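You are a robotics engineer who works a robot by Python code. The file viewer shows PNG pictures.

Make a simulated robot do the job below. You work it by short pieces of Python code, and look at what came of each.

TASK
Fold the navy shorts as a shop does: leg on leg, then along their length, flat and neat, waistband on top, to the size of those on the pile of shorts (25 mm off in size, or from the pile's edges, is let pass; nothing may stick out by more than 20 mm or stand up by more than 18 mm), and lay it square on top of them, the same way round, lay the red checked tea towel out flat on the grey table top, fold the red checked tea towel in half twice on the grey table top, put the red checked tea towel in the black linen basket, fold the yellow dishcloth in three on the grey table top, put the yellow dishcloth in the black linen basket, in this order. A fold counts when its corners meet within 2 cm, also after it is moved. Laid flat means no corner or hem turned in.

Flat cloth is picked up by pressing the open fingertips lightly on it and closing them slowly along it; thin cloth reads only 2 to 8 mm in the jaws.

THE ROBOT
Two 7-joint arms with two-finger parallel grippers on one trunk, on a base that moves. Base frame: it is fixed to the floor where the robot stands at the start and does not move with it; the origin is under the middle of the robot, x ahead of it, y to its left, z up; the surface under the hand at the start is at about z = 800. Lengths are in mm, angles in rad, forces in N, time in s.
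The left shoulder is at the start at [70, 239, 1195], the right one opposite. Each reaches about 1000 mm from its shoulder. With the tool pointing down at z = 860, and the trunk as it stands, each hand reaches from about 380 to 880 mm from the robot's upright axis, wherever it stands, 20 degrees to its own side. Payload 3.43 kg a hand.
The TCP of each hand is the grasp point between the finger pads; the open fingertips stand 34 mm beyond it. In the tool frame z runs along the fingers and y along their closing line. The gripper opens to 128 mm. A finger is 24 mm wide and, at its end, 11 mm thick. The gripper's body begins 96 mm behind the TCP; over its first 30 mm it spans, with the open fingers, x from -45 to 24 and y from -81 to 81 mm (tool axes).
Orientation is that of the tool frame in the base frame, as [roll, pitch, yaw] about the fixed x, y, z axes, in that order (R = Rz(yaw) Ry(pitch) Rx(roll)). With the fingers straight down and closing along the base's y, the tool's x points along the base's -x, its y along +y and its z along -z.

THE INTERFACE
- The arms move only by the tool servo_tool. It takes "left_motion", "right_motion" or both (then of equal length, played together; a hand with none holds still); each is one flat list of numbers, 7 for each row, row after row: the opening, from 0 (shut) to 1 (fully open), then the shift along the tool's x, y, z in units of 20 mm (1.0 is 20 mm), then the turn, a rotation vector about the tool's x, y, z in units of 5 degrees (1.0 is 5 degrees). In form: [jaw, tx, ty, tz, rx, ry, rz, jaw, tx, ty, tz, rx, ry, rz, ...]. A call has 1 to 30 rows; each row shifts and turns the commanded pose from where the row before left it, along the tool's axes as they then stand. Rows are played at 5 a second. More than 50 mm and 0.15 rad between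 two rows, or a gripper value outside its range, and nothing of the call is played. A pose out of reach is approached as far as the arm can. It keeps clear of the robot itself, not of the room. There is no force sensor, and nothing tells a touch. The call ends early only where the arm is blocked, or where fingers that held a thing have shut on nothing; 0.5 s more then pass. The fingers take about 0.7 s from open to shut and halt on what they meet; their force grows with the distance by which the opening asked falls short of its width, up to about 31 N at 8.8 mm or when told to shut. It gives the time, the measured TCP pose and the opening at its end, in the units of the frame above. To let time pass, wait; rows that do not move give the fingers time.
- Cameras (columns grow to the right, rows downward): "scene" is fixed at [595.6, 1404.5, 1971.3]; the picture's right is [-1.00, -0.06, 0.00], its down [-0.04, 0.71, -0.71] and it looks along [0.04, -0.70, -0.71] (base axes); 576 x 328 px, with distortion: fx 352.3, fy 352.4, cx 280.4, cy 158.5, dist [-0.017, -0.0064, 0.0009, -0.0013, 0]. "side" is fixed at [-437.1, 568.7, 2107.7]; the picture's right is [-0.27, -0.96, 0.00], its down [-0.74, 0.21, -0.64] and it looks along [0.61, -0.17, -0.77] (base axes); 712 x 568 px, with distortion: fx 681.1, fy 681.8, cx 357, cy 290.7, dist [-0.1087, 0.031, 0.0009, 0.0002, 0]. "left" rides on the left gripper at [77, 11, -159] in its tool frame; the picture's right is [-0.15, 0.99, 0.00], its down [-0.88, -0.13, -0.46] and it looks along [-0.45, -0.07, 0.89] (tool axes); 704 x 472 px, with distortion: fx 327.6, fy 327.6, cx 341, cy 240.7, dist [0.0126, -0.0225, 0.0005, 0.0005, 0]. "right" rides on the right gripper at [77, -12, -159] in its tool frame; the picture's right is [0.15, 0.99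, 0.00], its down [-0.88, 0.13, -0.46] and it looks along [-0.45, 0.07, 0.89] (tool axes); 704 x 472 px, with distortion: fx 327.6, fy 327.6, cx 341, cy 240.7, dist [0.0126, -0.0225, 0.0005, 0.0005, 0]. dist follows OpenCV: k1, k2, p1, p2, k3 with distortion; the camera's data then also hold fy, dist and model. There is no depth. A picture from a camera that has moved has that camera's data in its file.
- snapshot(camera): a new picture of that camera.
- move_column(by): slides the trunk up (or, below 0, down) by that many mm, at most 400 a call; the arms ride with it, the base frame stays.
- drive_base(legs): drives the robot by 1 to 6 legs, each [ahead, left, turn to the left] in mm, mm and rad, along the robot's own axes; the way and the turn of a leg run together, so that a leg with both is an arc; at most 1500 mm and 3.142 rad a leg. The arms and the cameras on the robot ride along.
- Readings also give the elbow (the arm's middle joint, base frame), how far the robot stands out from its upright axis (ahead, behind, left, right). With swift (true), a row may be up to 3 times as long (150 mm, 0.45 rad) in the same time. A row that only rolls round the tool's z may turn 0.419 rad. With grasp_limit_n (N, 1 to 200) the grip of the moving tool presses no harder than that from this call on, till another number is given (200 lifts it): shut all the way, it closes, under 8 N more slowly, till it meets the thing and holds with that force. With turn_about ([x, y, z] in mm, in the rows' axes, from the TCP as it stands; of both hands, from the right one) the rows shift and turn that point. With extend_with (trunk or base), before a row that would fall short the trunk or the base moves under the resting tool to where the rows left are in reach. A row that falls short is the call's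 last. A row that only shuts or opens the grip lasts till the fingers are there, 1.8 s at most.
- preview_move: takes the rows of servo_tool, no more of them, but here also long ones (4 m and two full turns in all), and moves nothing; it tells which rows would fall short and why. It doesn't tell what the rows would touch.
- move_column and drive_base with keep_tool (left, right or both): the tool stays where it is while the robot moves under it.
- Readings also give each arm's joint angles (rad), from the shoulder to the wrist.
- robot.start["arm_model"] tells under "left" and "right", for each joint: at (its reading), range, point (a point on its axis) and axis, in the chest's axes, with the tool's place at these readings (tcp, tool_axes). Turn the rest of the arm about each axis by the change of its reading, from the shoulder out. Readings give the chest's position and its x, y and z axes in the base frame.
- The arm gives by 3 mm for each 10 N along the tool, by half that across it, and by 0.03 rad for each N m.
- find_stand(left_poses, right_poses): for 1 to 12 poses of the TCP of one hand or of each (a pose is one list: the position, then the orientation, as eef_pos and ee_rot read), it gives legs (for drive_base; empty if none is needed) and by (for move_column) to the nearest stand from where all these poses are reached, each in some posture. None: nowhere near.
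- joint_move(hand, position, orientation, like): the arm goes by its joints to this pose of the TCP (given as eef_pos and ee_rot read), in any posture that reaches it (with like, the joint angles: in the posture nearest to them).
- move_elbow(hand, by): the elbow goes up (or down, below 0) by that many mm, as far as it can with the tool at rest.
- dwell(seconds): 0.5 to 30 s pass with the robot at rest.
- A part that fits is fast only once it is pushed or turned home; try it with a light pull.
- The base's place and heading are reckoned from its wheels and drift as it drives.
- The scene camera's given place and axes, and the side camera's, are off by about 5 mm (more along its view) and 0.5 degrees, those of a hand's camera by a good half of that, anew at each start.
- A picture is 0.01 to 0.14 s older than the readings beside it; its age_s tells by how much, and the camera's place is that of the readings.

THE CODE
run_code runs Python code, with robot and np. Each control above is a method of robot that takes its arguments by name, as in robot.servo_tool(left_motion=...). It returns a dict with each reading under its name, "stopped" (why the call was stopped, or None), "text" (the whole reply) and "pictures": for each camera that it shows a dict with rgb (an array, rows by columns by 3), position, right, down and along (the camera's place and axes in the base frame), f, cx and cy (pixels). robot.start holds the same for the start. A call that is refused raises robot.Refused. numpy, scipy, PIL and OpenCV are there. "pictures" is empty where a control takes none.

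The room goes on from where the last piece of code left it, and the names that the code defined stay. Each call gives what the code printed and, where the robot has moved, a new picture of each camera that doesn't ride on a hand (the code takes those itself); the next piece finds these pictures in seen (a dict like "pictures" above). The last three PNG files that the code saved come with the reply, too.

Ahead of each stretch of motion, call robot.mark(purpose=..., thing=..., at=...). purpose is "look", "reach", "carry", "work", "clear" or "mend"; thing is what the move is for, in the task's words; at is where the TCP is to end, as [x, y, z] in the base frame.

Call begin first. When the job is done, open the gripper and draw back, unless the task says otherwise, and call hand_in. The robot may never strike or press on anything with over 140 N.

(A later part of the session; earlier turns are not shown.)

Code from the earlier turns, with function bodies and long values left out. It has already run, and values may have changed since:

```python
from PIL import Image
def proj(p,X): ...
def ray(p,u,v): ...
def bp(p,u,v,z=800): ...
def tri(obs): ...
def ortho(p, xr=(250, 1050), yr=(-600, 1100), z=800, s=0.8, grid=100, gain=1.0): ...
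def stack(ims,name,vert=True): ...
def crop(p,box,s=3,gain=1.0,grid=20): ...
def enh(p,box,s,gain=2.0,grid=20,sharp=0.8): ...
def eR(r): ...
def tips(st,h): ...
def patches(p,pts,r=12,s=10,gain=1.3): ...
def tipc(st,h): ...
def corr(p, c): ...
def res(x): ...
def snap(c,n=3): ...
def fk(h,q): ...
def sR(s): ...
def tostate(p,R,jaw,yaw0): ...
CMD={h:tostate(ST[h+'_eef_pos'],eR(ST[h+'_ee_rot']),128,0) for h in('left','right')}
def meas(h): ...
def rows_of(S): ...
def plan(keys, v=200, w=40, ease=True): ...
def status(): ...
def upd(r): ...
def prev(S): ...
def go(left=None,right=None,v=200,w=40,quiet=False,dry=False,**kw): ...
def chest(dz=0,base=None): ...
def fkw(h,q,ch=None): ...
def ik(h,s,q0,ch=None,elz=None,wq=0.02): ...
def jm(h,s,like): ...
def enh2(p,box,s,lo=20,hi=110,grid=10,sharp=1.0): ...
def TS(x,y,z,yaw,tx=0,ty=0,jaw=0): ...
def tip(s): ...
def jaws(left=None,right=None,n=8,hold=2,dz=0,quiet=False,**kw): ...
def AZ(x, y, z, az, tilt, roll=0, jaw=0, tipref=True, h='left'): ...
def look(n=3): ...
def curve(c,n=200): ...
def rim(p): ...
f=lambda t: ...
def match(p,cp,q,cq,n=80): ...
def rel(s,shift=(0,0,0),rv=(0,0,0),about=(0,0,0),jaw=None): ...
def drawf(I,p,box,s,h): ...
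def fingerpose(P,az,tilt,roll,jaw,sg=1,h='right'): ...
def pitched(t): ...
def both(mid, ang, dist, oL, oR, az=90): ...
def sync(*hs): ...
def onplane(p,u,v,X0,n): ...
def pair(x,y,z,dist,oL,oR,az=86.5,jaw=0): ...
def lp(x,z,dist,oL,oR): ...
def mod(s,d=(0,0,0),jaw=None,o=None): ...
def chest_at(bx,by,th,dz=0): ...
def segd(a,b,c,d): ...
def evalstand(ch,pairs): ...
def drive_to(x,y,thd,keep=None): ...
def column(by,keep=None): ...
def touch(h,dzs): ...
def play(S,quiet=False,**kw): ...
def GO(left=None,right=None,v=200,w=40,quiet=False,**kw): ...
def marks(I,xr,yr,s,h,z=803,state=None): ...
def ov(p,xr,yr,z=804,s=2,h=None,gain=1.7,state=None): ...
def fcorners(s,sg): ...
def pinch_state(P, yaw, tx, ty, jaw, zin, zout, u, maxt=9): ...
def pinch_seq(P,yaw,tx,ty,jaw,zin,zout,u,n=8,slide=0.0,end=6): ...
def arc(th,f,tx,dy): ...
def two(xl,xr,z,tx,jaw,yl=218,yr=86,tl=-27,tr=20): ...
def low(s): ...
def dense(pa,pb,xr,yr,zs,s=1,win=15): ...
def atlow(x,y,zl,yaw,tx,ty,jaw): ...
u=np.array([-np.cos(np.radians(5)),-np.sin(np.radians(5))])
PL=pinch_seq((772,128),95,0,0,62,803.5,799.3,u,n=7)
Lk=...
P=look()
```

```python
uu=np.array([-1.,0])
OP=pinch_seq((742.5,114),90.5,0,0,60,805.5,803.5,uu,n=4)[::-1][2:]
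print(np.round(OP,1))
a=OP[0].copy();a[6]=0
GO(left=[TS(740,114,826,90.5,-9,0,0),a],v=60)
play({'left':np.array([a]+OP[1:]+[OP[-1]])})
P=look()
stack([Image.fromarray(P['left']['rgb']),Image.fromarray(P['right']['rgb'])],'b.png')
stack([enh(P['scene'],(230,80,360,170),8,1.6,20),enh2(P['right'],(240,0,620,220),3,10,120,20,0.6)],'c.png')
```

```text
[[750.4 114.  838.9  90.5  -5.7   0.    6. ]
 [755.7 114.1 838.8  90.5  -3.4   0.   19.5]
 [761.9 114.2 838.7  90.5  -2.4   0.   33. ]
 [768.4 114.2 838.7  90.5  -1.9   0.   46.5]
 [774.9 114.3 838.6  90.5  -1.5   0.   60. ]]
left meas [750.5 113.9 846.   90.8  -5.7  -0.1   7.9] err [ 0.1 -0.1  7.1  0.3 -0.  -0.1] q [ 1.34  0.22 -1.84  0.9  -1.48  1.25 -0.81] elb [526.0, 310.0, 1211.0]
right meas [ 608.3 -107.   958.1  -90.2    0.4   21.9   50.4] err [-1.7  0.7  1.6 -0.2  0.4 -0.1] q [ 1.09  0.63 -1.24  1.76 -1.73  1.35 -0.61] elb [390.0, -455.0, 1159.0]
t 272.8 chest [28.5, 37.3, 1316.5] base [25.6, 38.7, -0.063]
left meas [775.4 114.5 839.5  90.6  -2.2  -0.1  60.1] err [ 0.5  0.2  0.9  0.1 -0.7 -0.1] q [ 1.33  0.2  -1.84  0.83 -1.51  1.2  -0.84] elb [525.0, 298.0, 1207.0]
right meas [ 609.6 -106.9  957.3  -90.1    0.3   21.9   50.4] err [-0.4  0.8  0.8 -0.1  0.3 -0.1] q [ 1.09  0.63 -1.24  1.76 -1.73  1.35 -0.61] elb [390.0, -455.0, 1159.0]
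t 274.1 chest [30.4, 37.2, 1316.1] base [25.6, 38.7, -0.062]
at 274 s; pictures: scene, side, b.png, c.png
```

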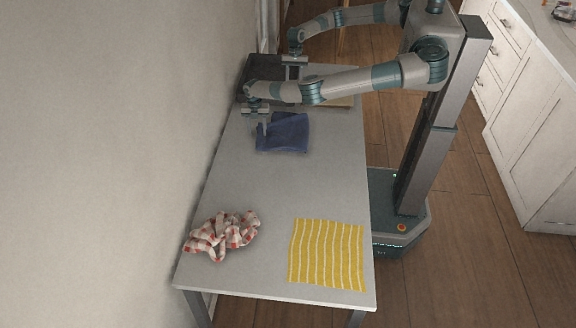

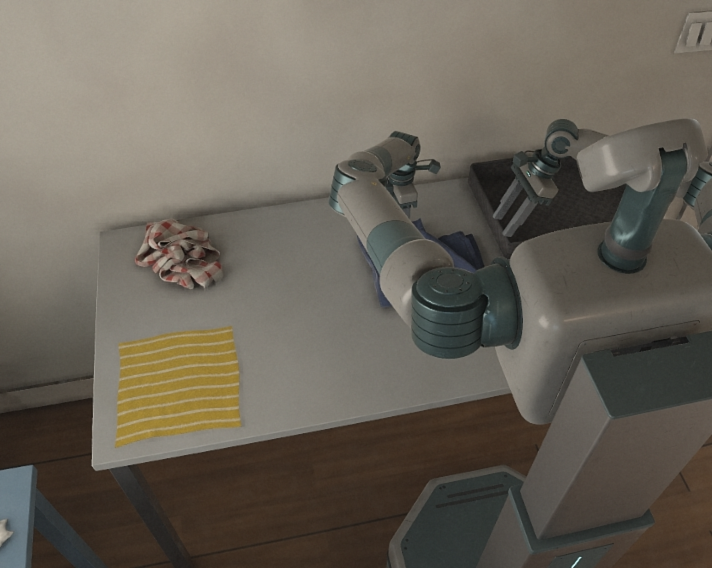

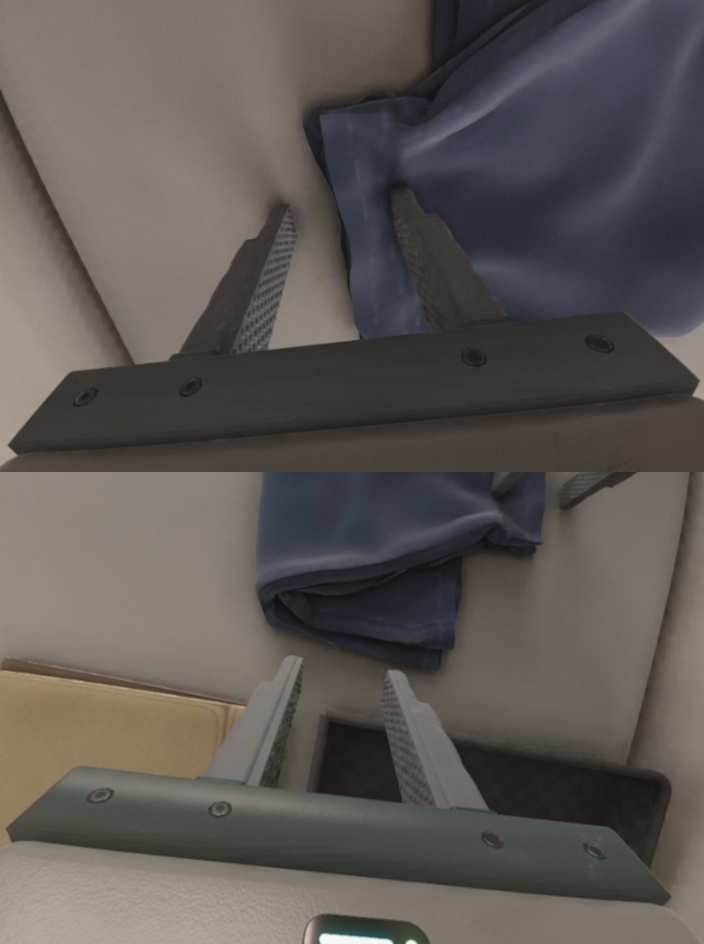

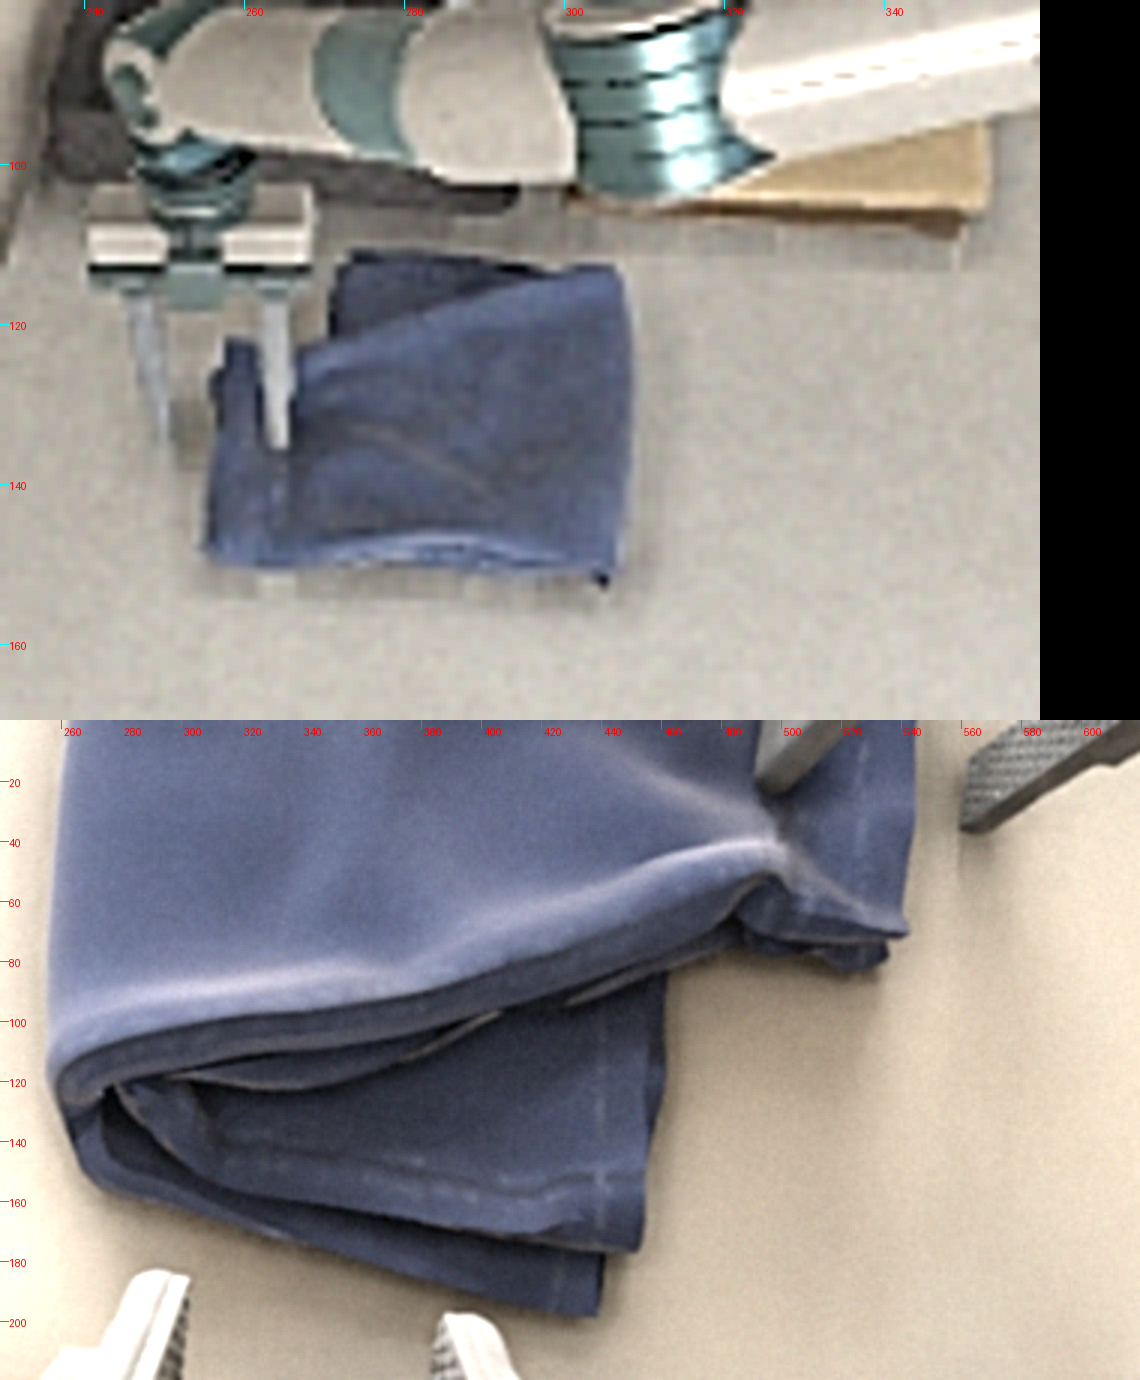

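```python
robot.mark(purpose="work",thing="navy shorts",at=[560,200,845])
GO(left=[TS(772,116,850,90,-2,-3,60),TS(720,160,930,90,0,-18,70),TS(650,190,960,90,0,-24,70)],right=[TS(620,-70,935,-90,0,24,60)]*2+[TS(630,-40,945,-90,0,24,60)],v=170)
P=look();Pe=P
stack([Image.fromarray(P['left']['rgb']),Image.fromarray(P['right']['rgb'])],'b.png')
stack([enh(P['scene'],(230,80,360,170),8,1.6,20),enh(P['side'],(340,190,520,320),5,1.8,20)],'c.png')
stack([ortho(P['left'],(480,830),(-130,290),815,2.2,50,1.8),ortho(P['right'],(480,830),(-130,290),815,2.2,50,1.8)],'a.png',False)
print(P['left']['position'],P['right']['position'])
```

```text
left meas [649.9 205.7 990.3  90.1   0.3 -24.   70.6] err [-0.1  1.9 -0.8  0.1  0.3 -0. ] q [ 1.46  0.86 -1.69  1.75 -1.42  1.04 -0.69] elb [432.0, 556.0, 1277.0]
right meas [630.5 -52.8 976.6 -90.2  -0.1  23.9  60.5] err [ 0.5  1.   0.5 -0.2 -0.1 -0.1] q [ 1.13  0.52 -1.24  1.68 -1.72  1.35 -0.57] elb [420.0, -415.0, 1161.0]
t 277.0 chest [30.9, 39.0, 1315.7] base [25.6, 38.7, -0.062]
[ 637.86  196.03 1162.69] [ 619.39  -47.29 1152.03]
at 277 s; pictures: scene, side, b.png, c.png, a.png
```

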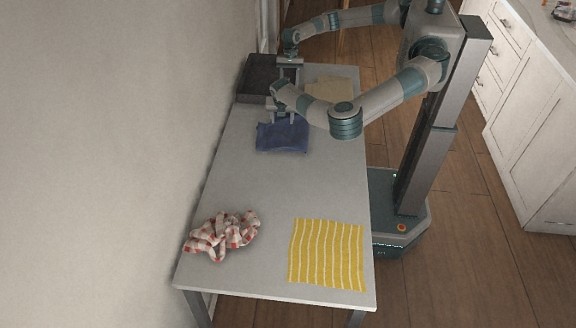

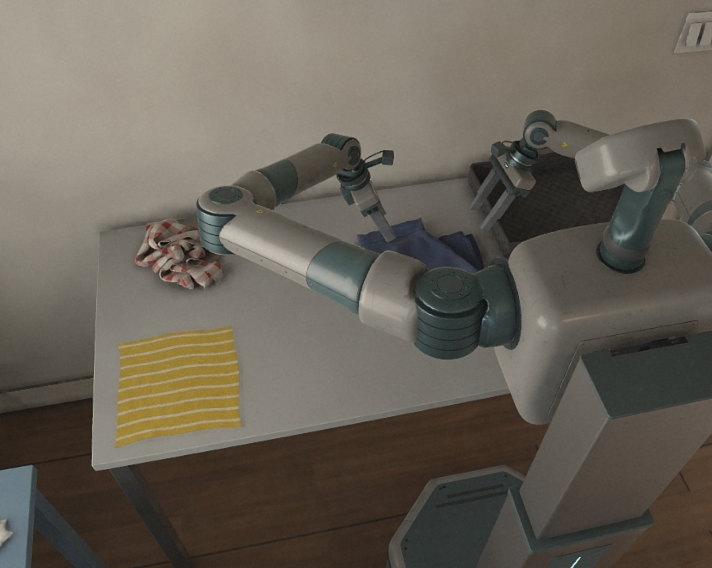

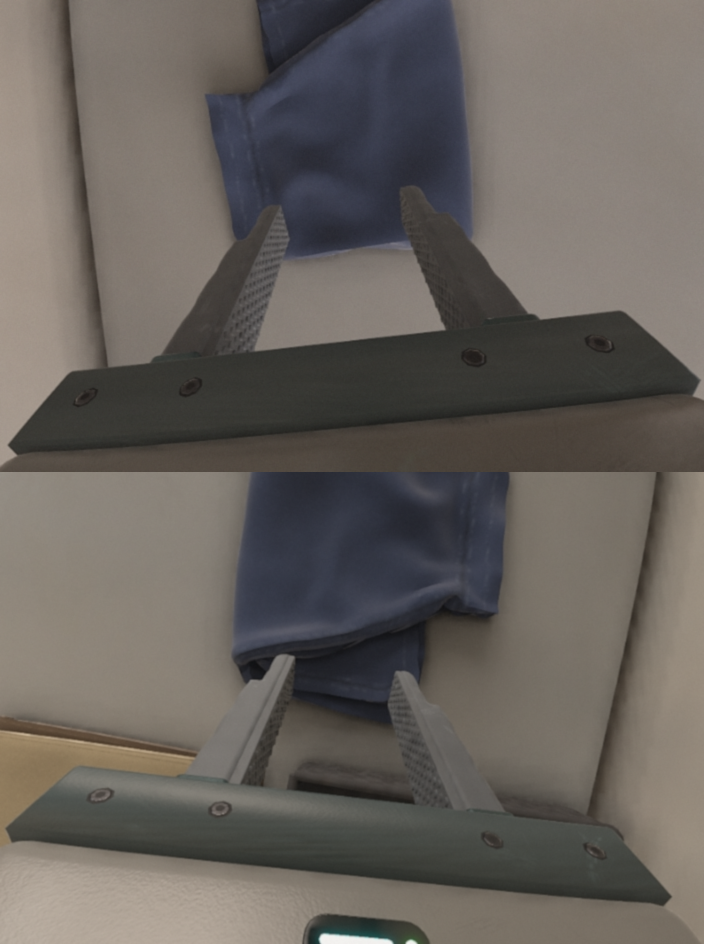

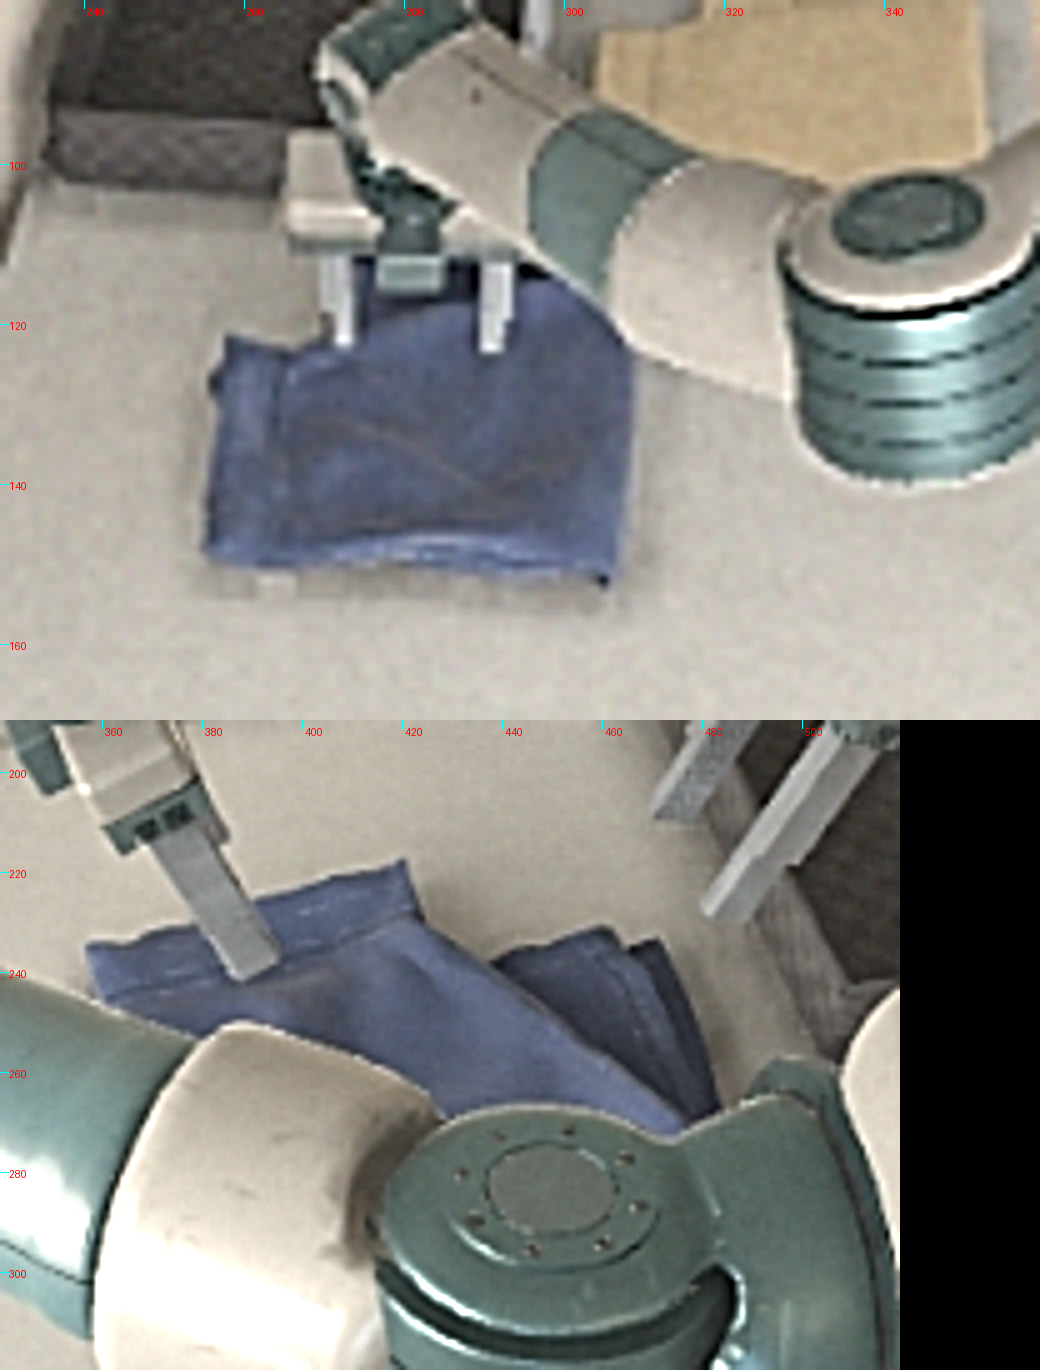

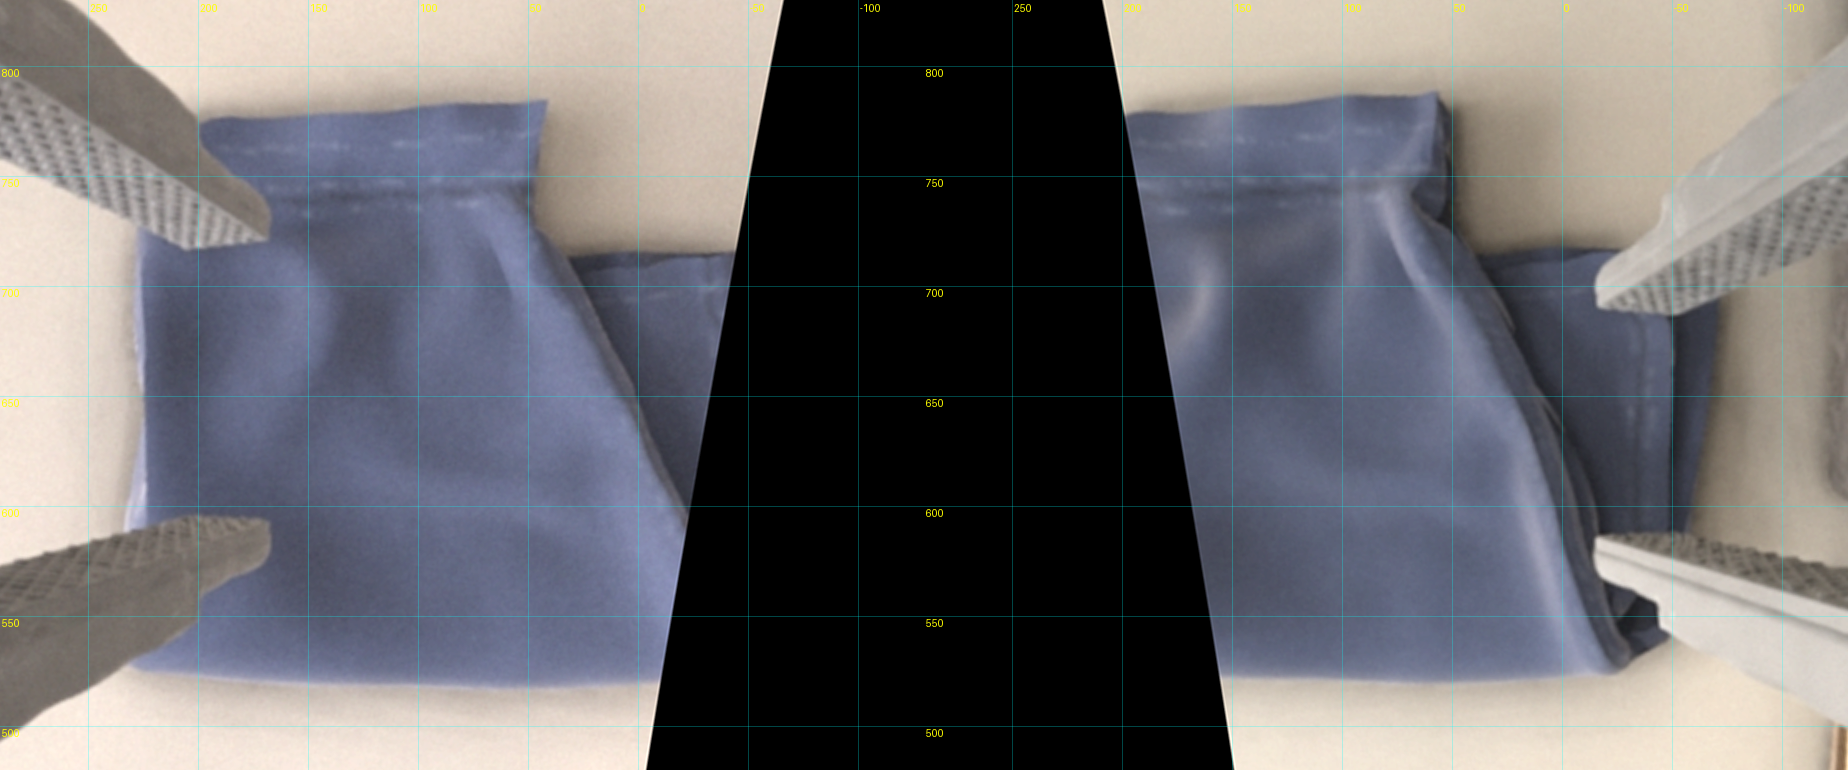

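```python
def span(p1,p2,zl,h,lean=0):
    # two fingertips (centres) on p1 (near) and p2 (far)
    p1=np.array(p1,float);p2=np.array(p2,float);d=p2-p1;az=np.degrees(np.arctan2(d[1],d[0]));c=(p1+p2)/2
    a=np.radians(az);sg=-1 if h=='left' else 1
    return atlow(c[0],c[1],zl,az-sg*90,-sg*lean*np.sin(a),sg*lean*np.cos(a),max(0,np.hypot(*d)-14))
def press(l,r,up=42,v=130,hold=1,look_=True):
    K={}
    for h,s in(('left',l),('right',r)):
        if s is not None: K[h]=[mod(s,(0,0,up+12)),mod(s,(0,0,up-18)),s]
    GO(**K,v=v,w=60,quiet=True)
    print('pressed',{h:round(low(meas(h)),1) for h in K})
def unpress(hs=('left','right'),up=50,v=130):
    GO(**{h:[mod(CMD[h],(0,0,up))] for h in hs},v=v,quiet=True)
l=span((531,218),(640,212),808,'left',8);r=span((530,-24),(636,6),806.5,'right',8)
print(l,r)
press(l,r)
P=look()
stack([Image.fromarray(P['left']['rgb']),Image.fromarray(P['right']['rgb'])],'b.png')
stack([enh(P['scene'],(230,80,360,170),8,1.6,20)],'c.png')
```

```text
[585.76 219.72 843.34  86.85  -0.44  -7.99  95.17] [584.29 -13.55 841.84 -74.2   -2.18   7.7   96.16]
pressed {'left': np.float64(808.1), 'right': np.float64(809.7)}
at 279 s; pictures: scene, side, b.png, c.png
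```

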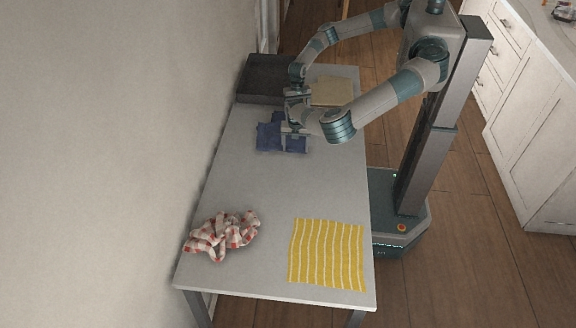

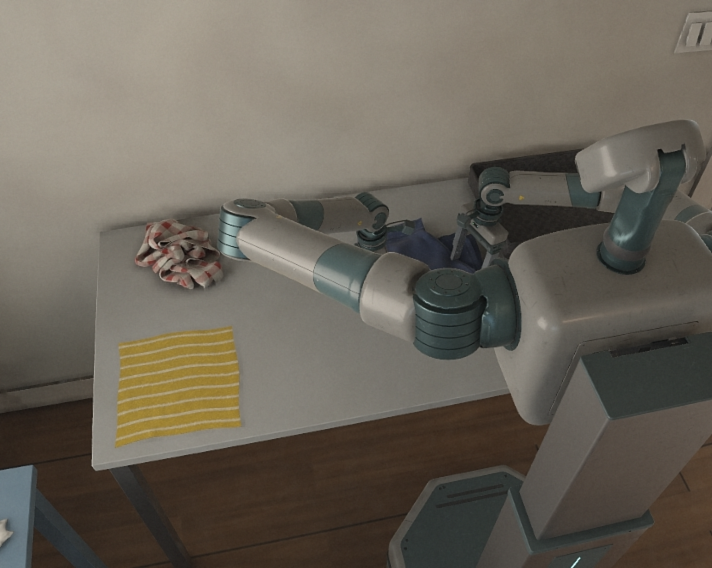

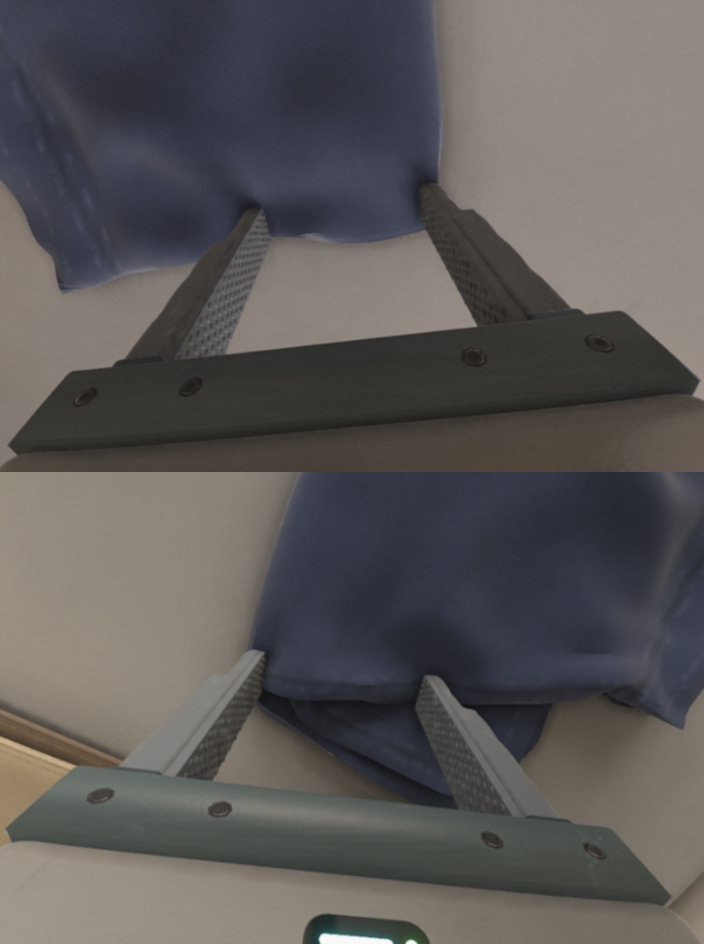

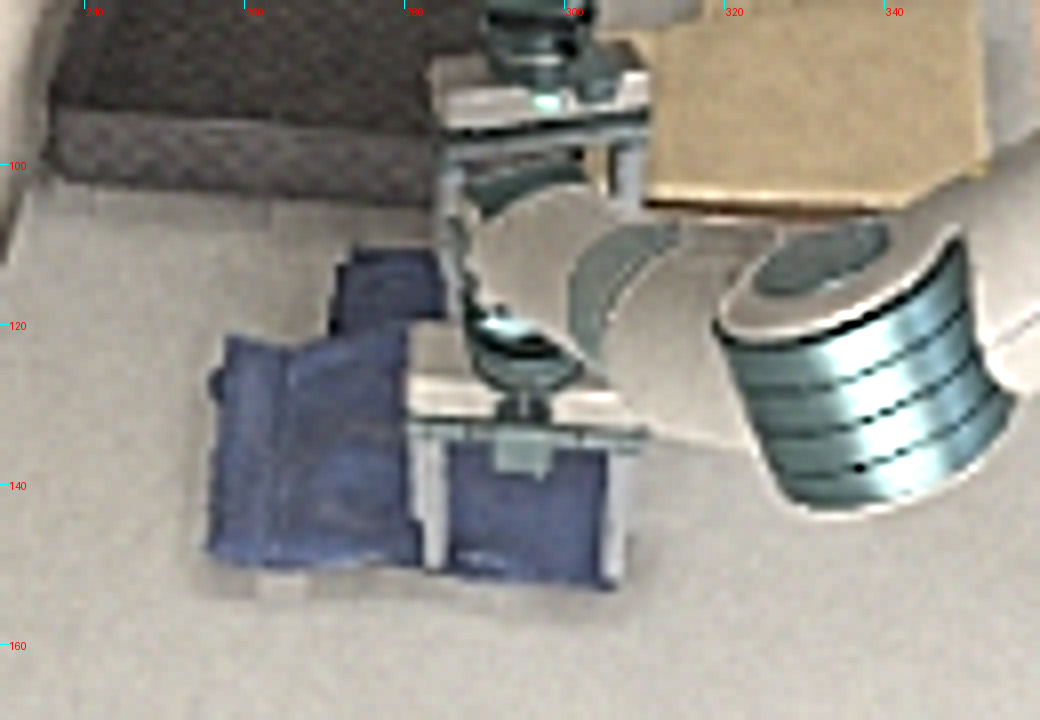

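```python
GO(left=[mod(CMD['left'],(0,0,-3))],v=30,quiet=True);print(low(meas('left')))
l2=span((585,216),(700,210),805.5,'left',8);r2=span((582,-10),(690,30),806,'right',8)
GO(left=[mod(CMD['left'],(0,0,35)),mod(l2,(0,0,55))],right=[mod(CMD['right'],(0,0,35)),mod(r2,(0,0,55))],v=130,quiet=True)
P=look()
stack([Image.fromarray(P['left']['rgb']),Image.fromarray(P['right']['rgb'])],'b.png')
stack([enh(Pe['scene'],(245,100,325,165),10,1.6,20),enh(P['scene'],(245,100,325,165),10,1.6,20)],'c.png',False)
stack([ortho(P['left'],(480,830),(-130,290),815,2.2,50,1.8),ortho(P['right'],(480,830),(-130,290),815,2.2,50,1.8)],'a.png',False)
```

```text
807.1216415654777
at 284 s; pictures: scene, side, b.png, c.png, a.png
```

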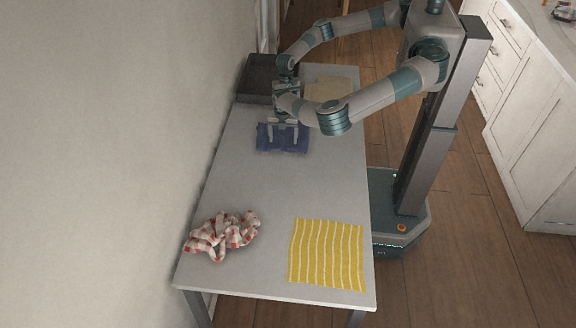

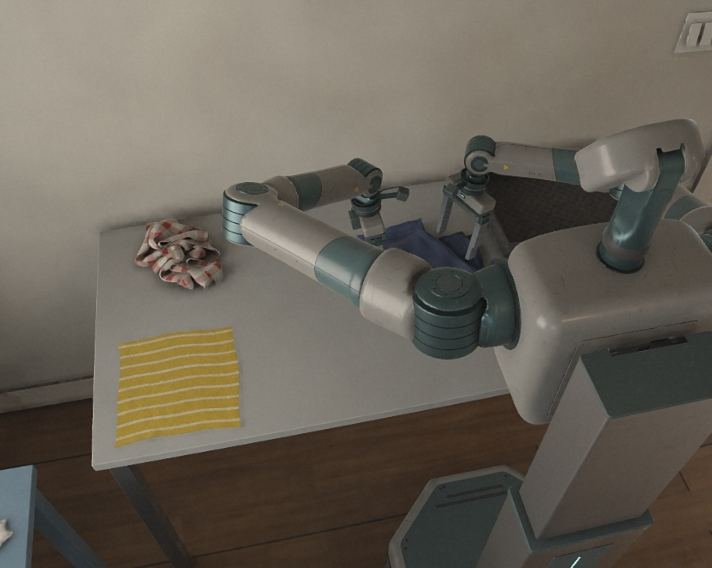

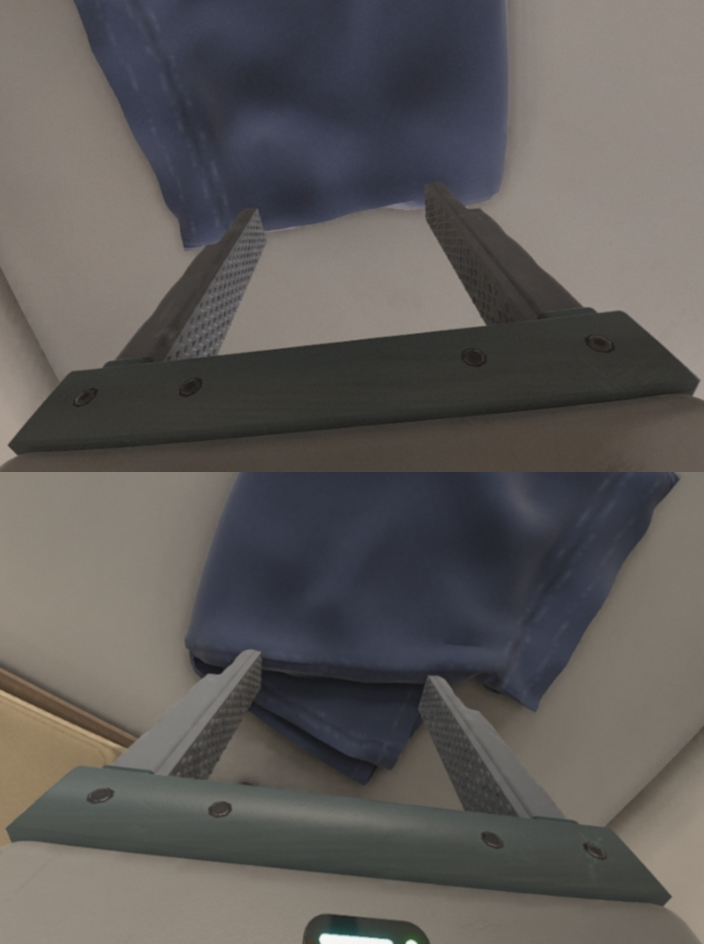

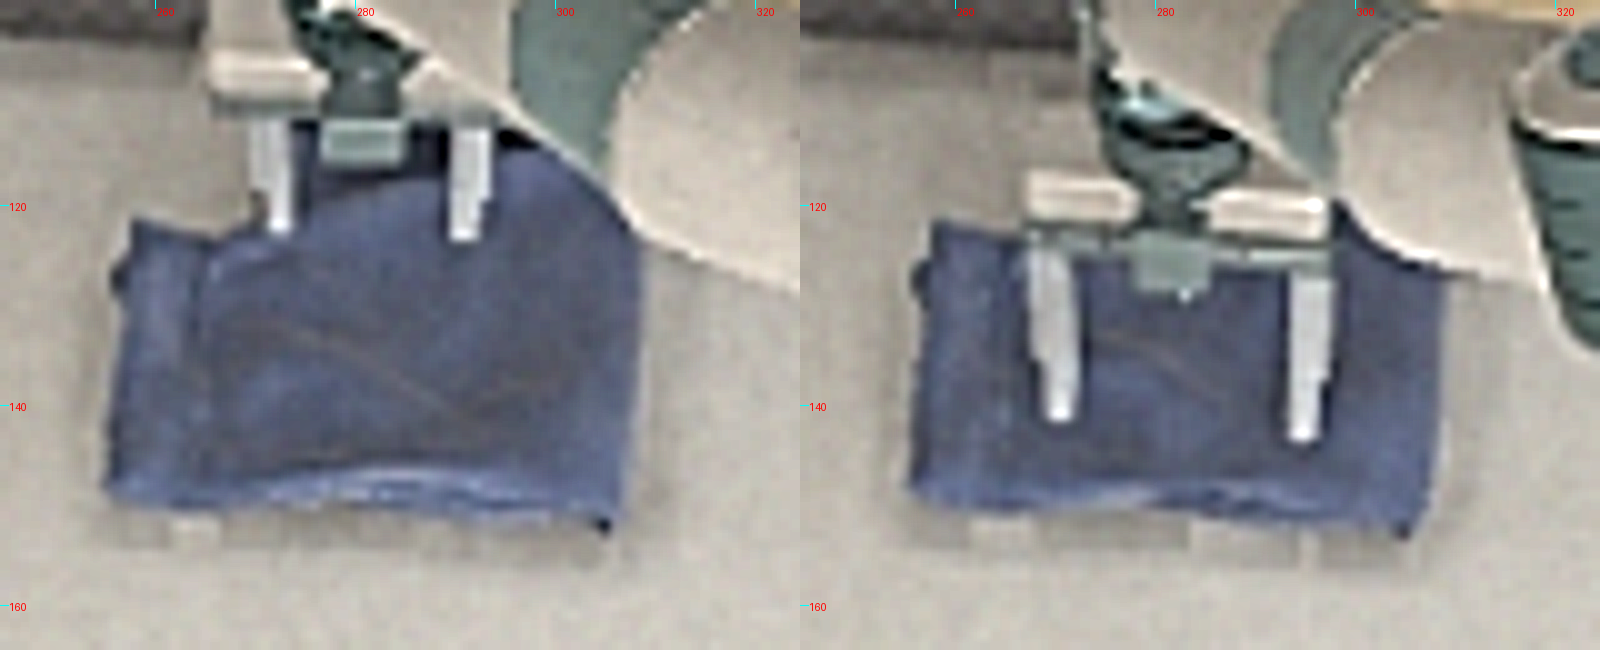

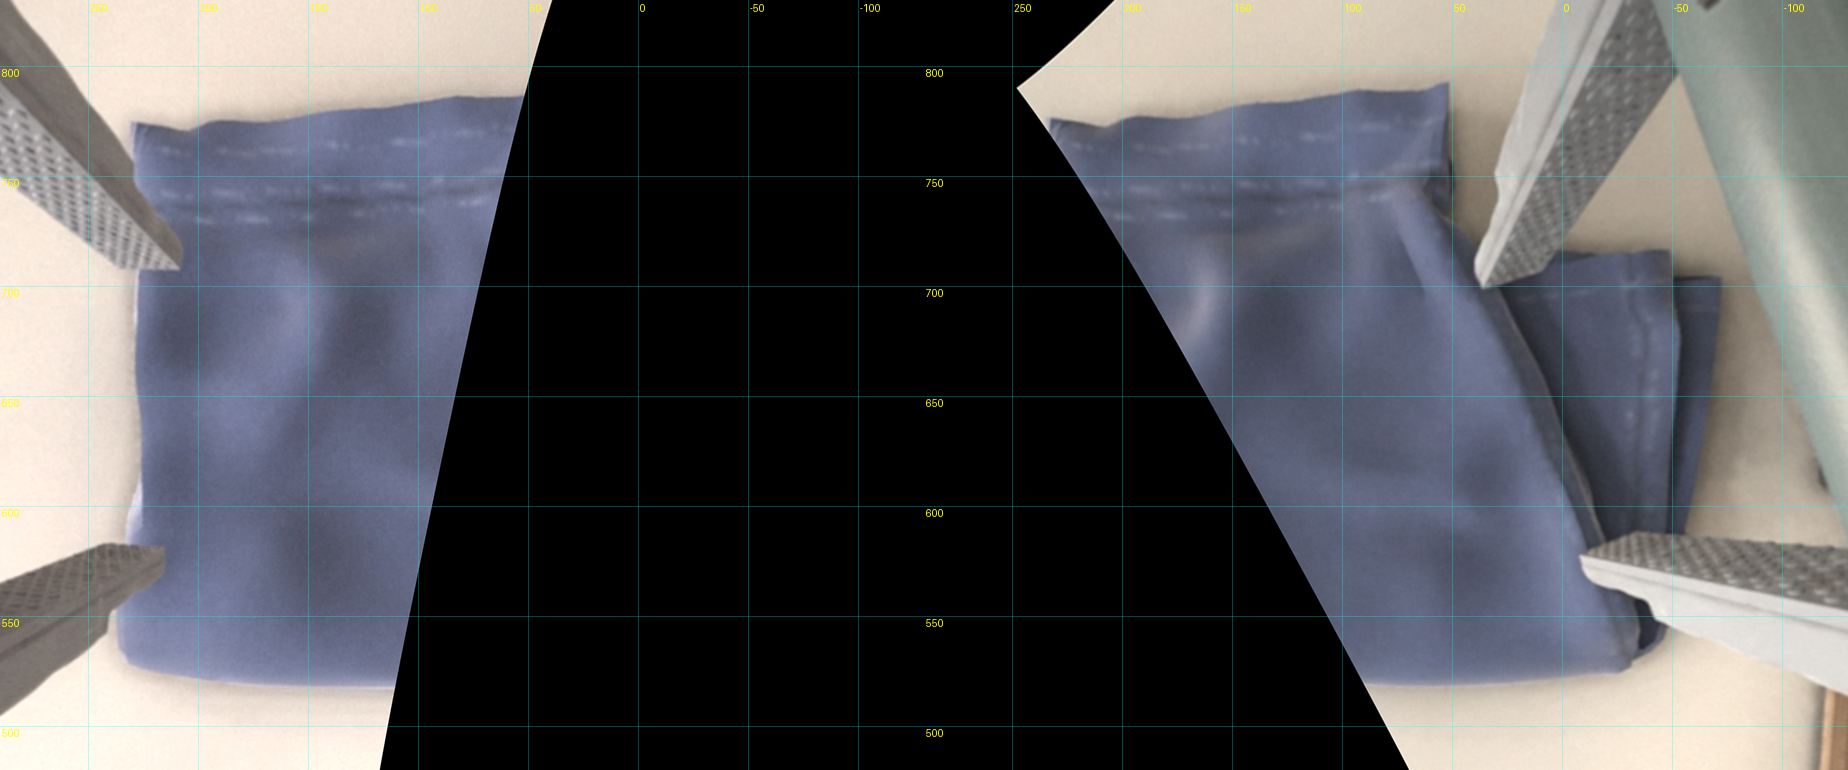

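```python
def hop(l,r,up=42,v=130):
    K={}
    for h,s in(('left',l),('right',r)):
        if s is not None:
            c=CMD[h];K[h]=[mod(c,(0,0,max(0,835-low(c)))),mod((c+s)/2,(0,0,0)),mod(s,(0,0,30)),s]
            m=K[h][1];m[2]+=806+up-low(m)
    GO(**K,v=v,w=60,quiet=True)
    print('pressed',{h:round(low(meas(h)),1) for h in K})
GO(left=[l2],right=[r2],v=90,quiet=True);print(low(meas('left')),low(meas('right')))
hop(span((526,178),(625,178),805,'left',10),span((526,18),(610,30),805,'right',10))
P=look()
stack([Image.fromarray(P['left']['rgb']),Image.fromarray(P['right']['rgb'])],'b.png')
stack([ov(P['left'],(480,700),(60,290),810,3,'left',1.8),ov(P['right'],(480,700),(-90,140),810,3,'right',1.8)],'a.png',False)
```

```text
806.6249092777181 807.4595356992398
pressed {'left': np.float64(809.0), 'right': np.float64(807.5)}
at 287 s; pictures: scene, side, b.png, a.png
```

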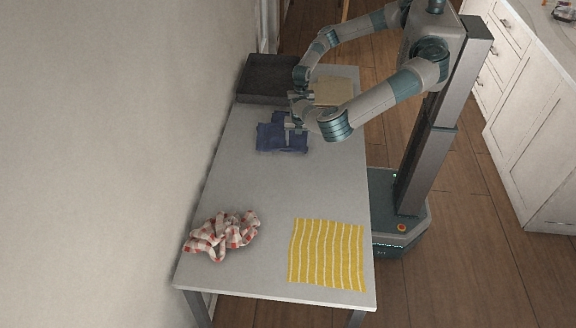

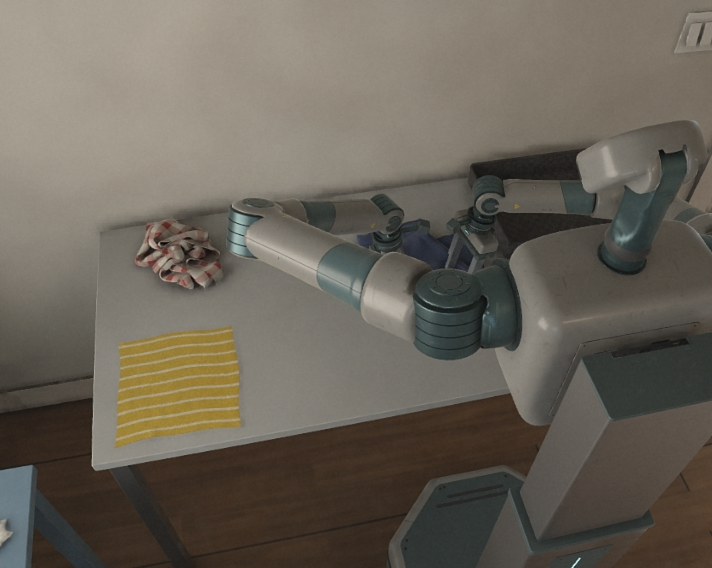

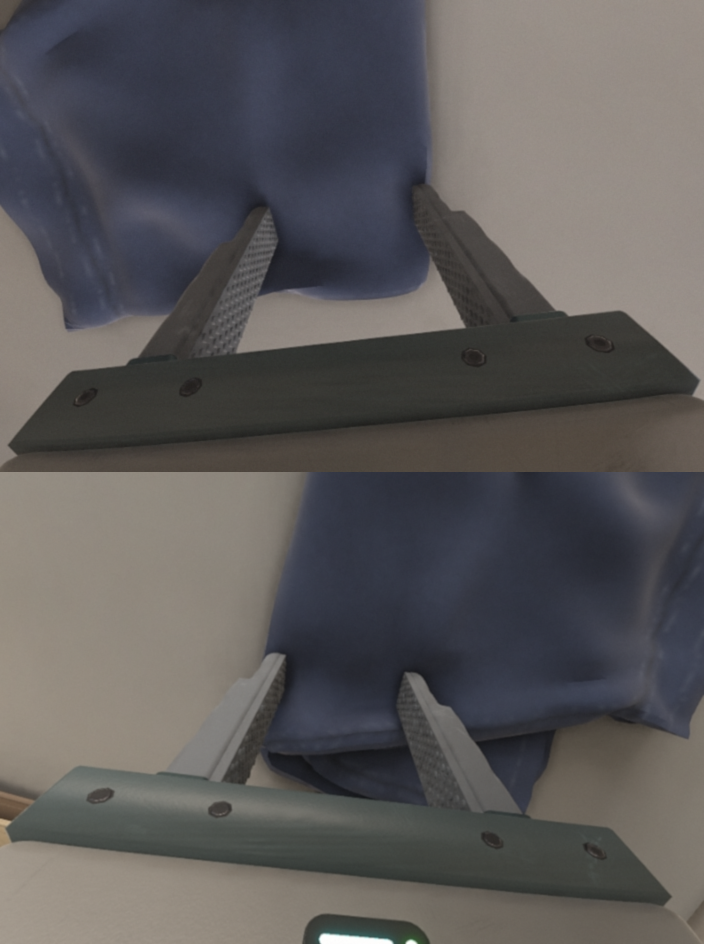

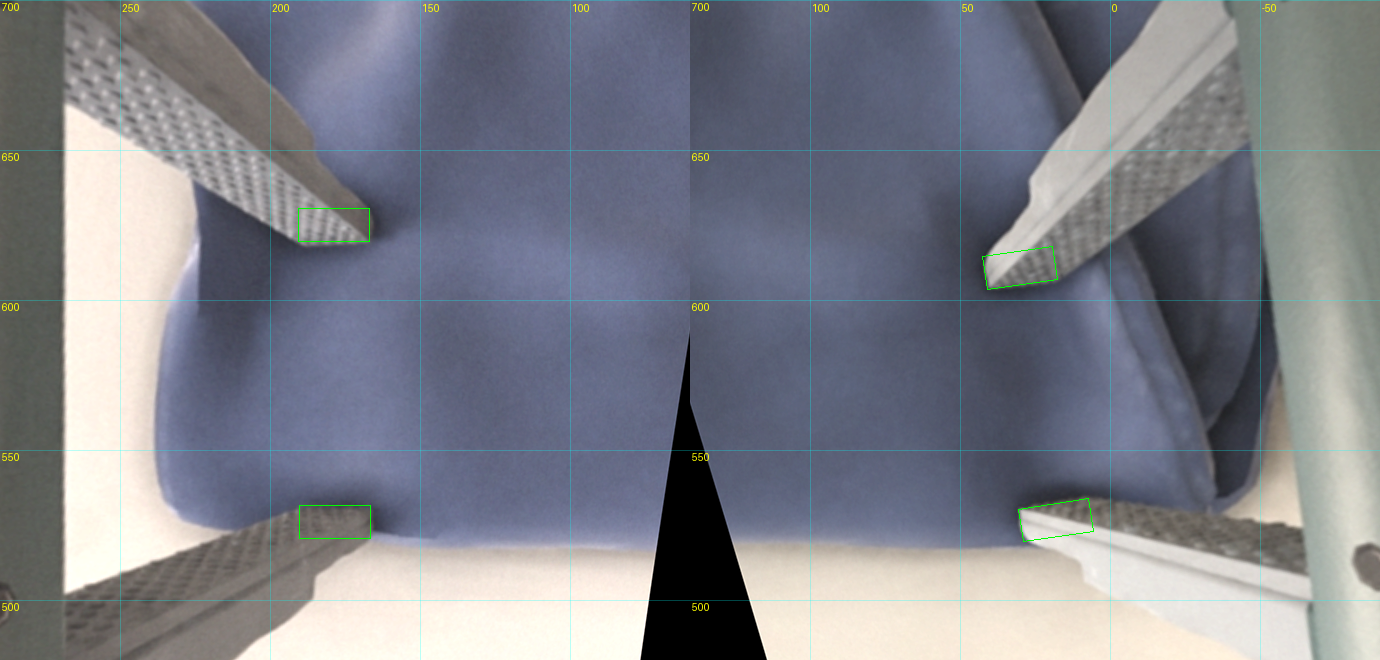

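```python
hop(atlow(537,122,805,90,0,-27,10),atlow(536,66,805,-90,0,27,10),up=46)
GO(left=[mod(CMD['left'],(0,8,45)),TS(640,190,925,90,0,-28,60)],right=[mod(CMD['right'],(0,-8,45)),TS(640,0,925,-85,0,28,60)],v=170)
P=look(6);Pf=P
stack([Image.fromarray(P['left']['rgb']),Image.fromarray(P['right']['rgb'])],'b.png')
stack([enh(Pe['scene'],(245,100,325,165),10,1.6,20),enh(P['scene'],(245,100,325,165),10,1.6,20)],'c.png',False)
stack([ortho(P['left'],(480,830),(-130,290),820,2.2,50,1.8),ortho(P['right'],(480,830),(-130,290),820,2.2,50,1.8)],'a.png',False)
print(P['left']['position'],P['right']['position'])
```

```text
pressed {'left': np.float64(807.5), 'right': np.float64(807.1)}
left meas [639.5 207.3 954.6  90.1  -0.  -28.3  60.1] err [-0.5  1.3 -0.4  0.1 -0.  -0.3] q [ 1.38  0.89 -1.7   1.74 -1.4   0.94 -0.77] elb [420.0, 564.0, 1255.0]
right meas [640.1 -15.5 955.4 -84.8   0.   27.6  59.8] err [ 0.1  0.5  0.4  0.2  0.  -0.4] q [ 1.1   0.46 -1.25  1.61 -1.72  1.27 -0.7 ] elb [426.0, -391.0, 1145.0]
t 291.2 chest [30.6, 39.2, 1315.6] base [25.6, 38.7, -0.063]
[ 628.24  210.63 1127.32] [ 621.36  -22.87 1130.09]
at 291 s; pictures: scene, side, b.png, c.png, a.png
```

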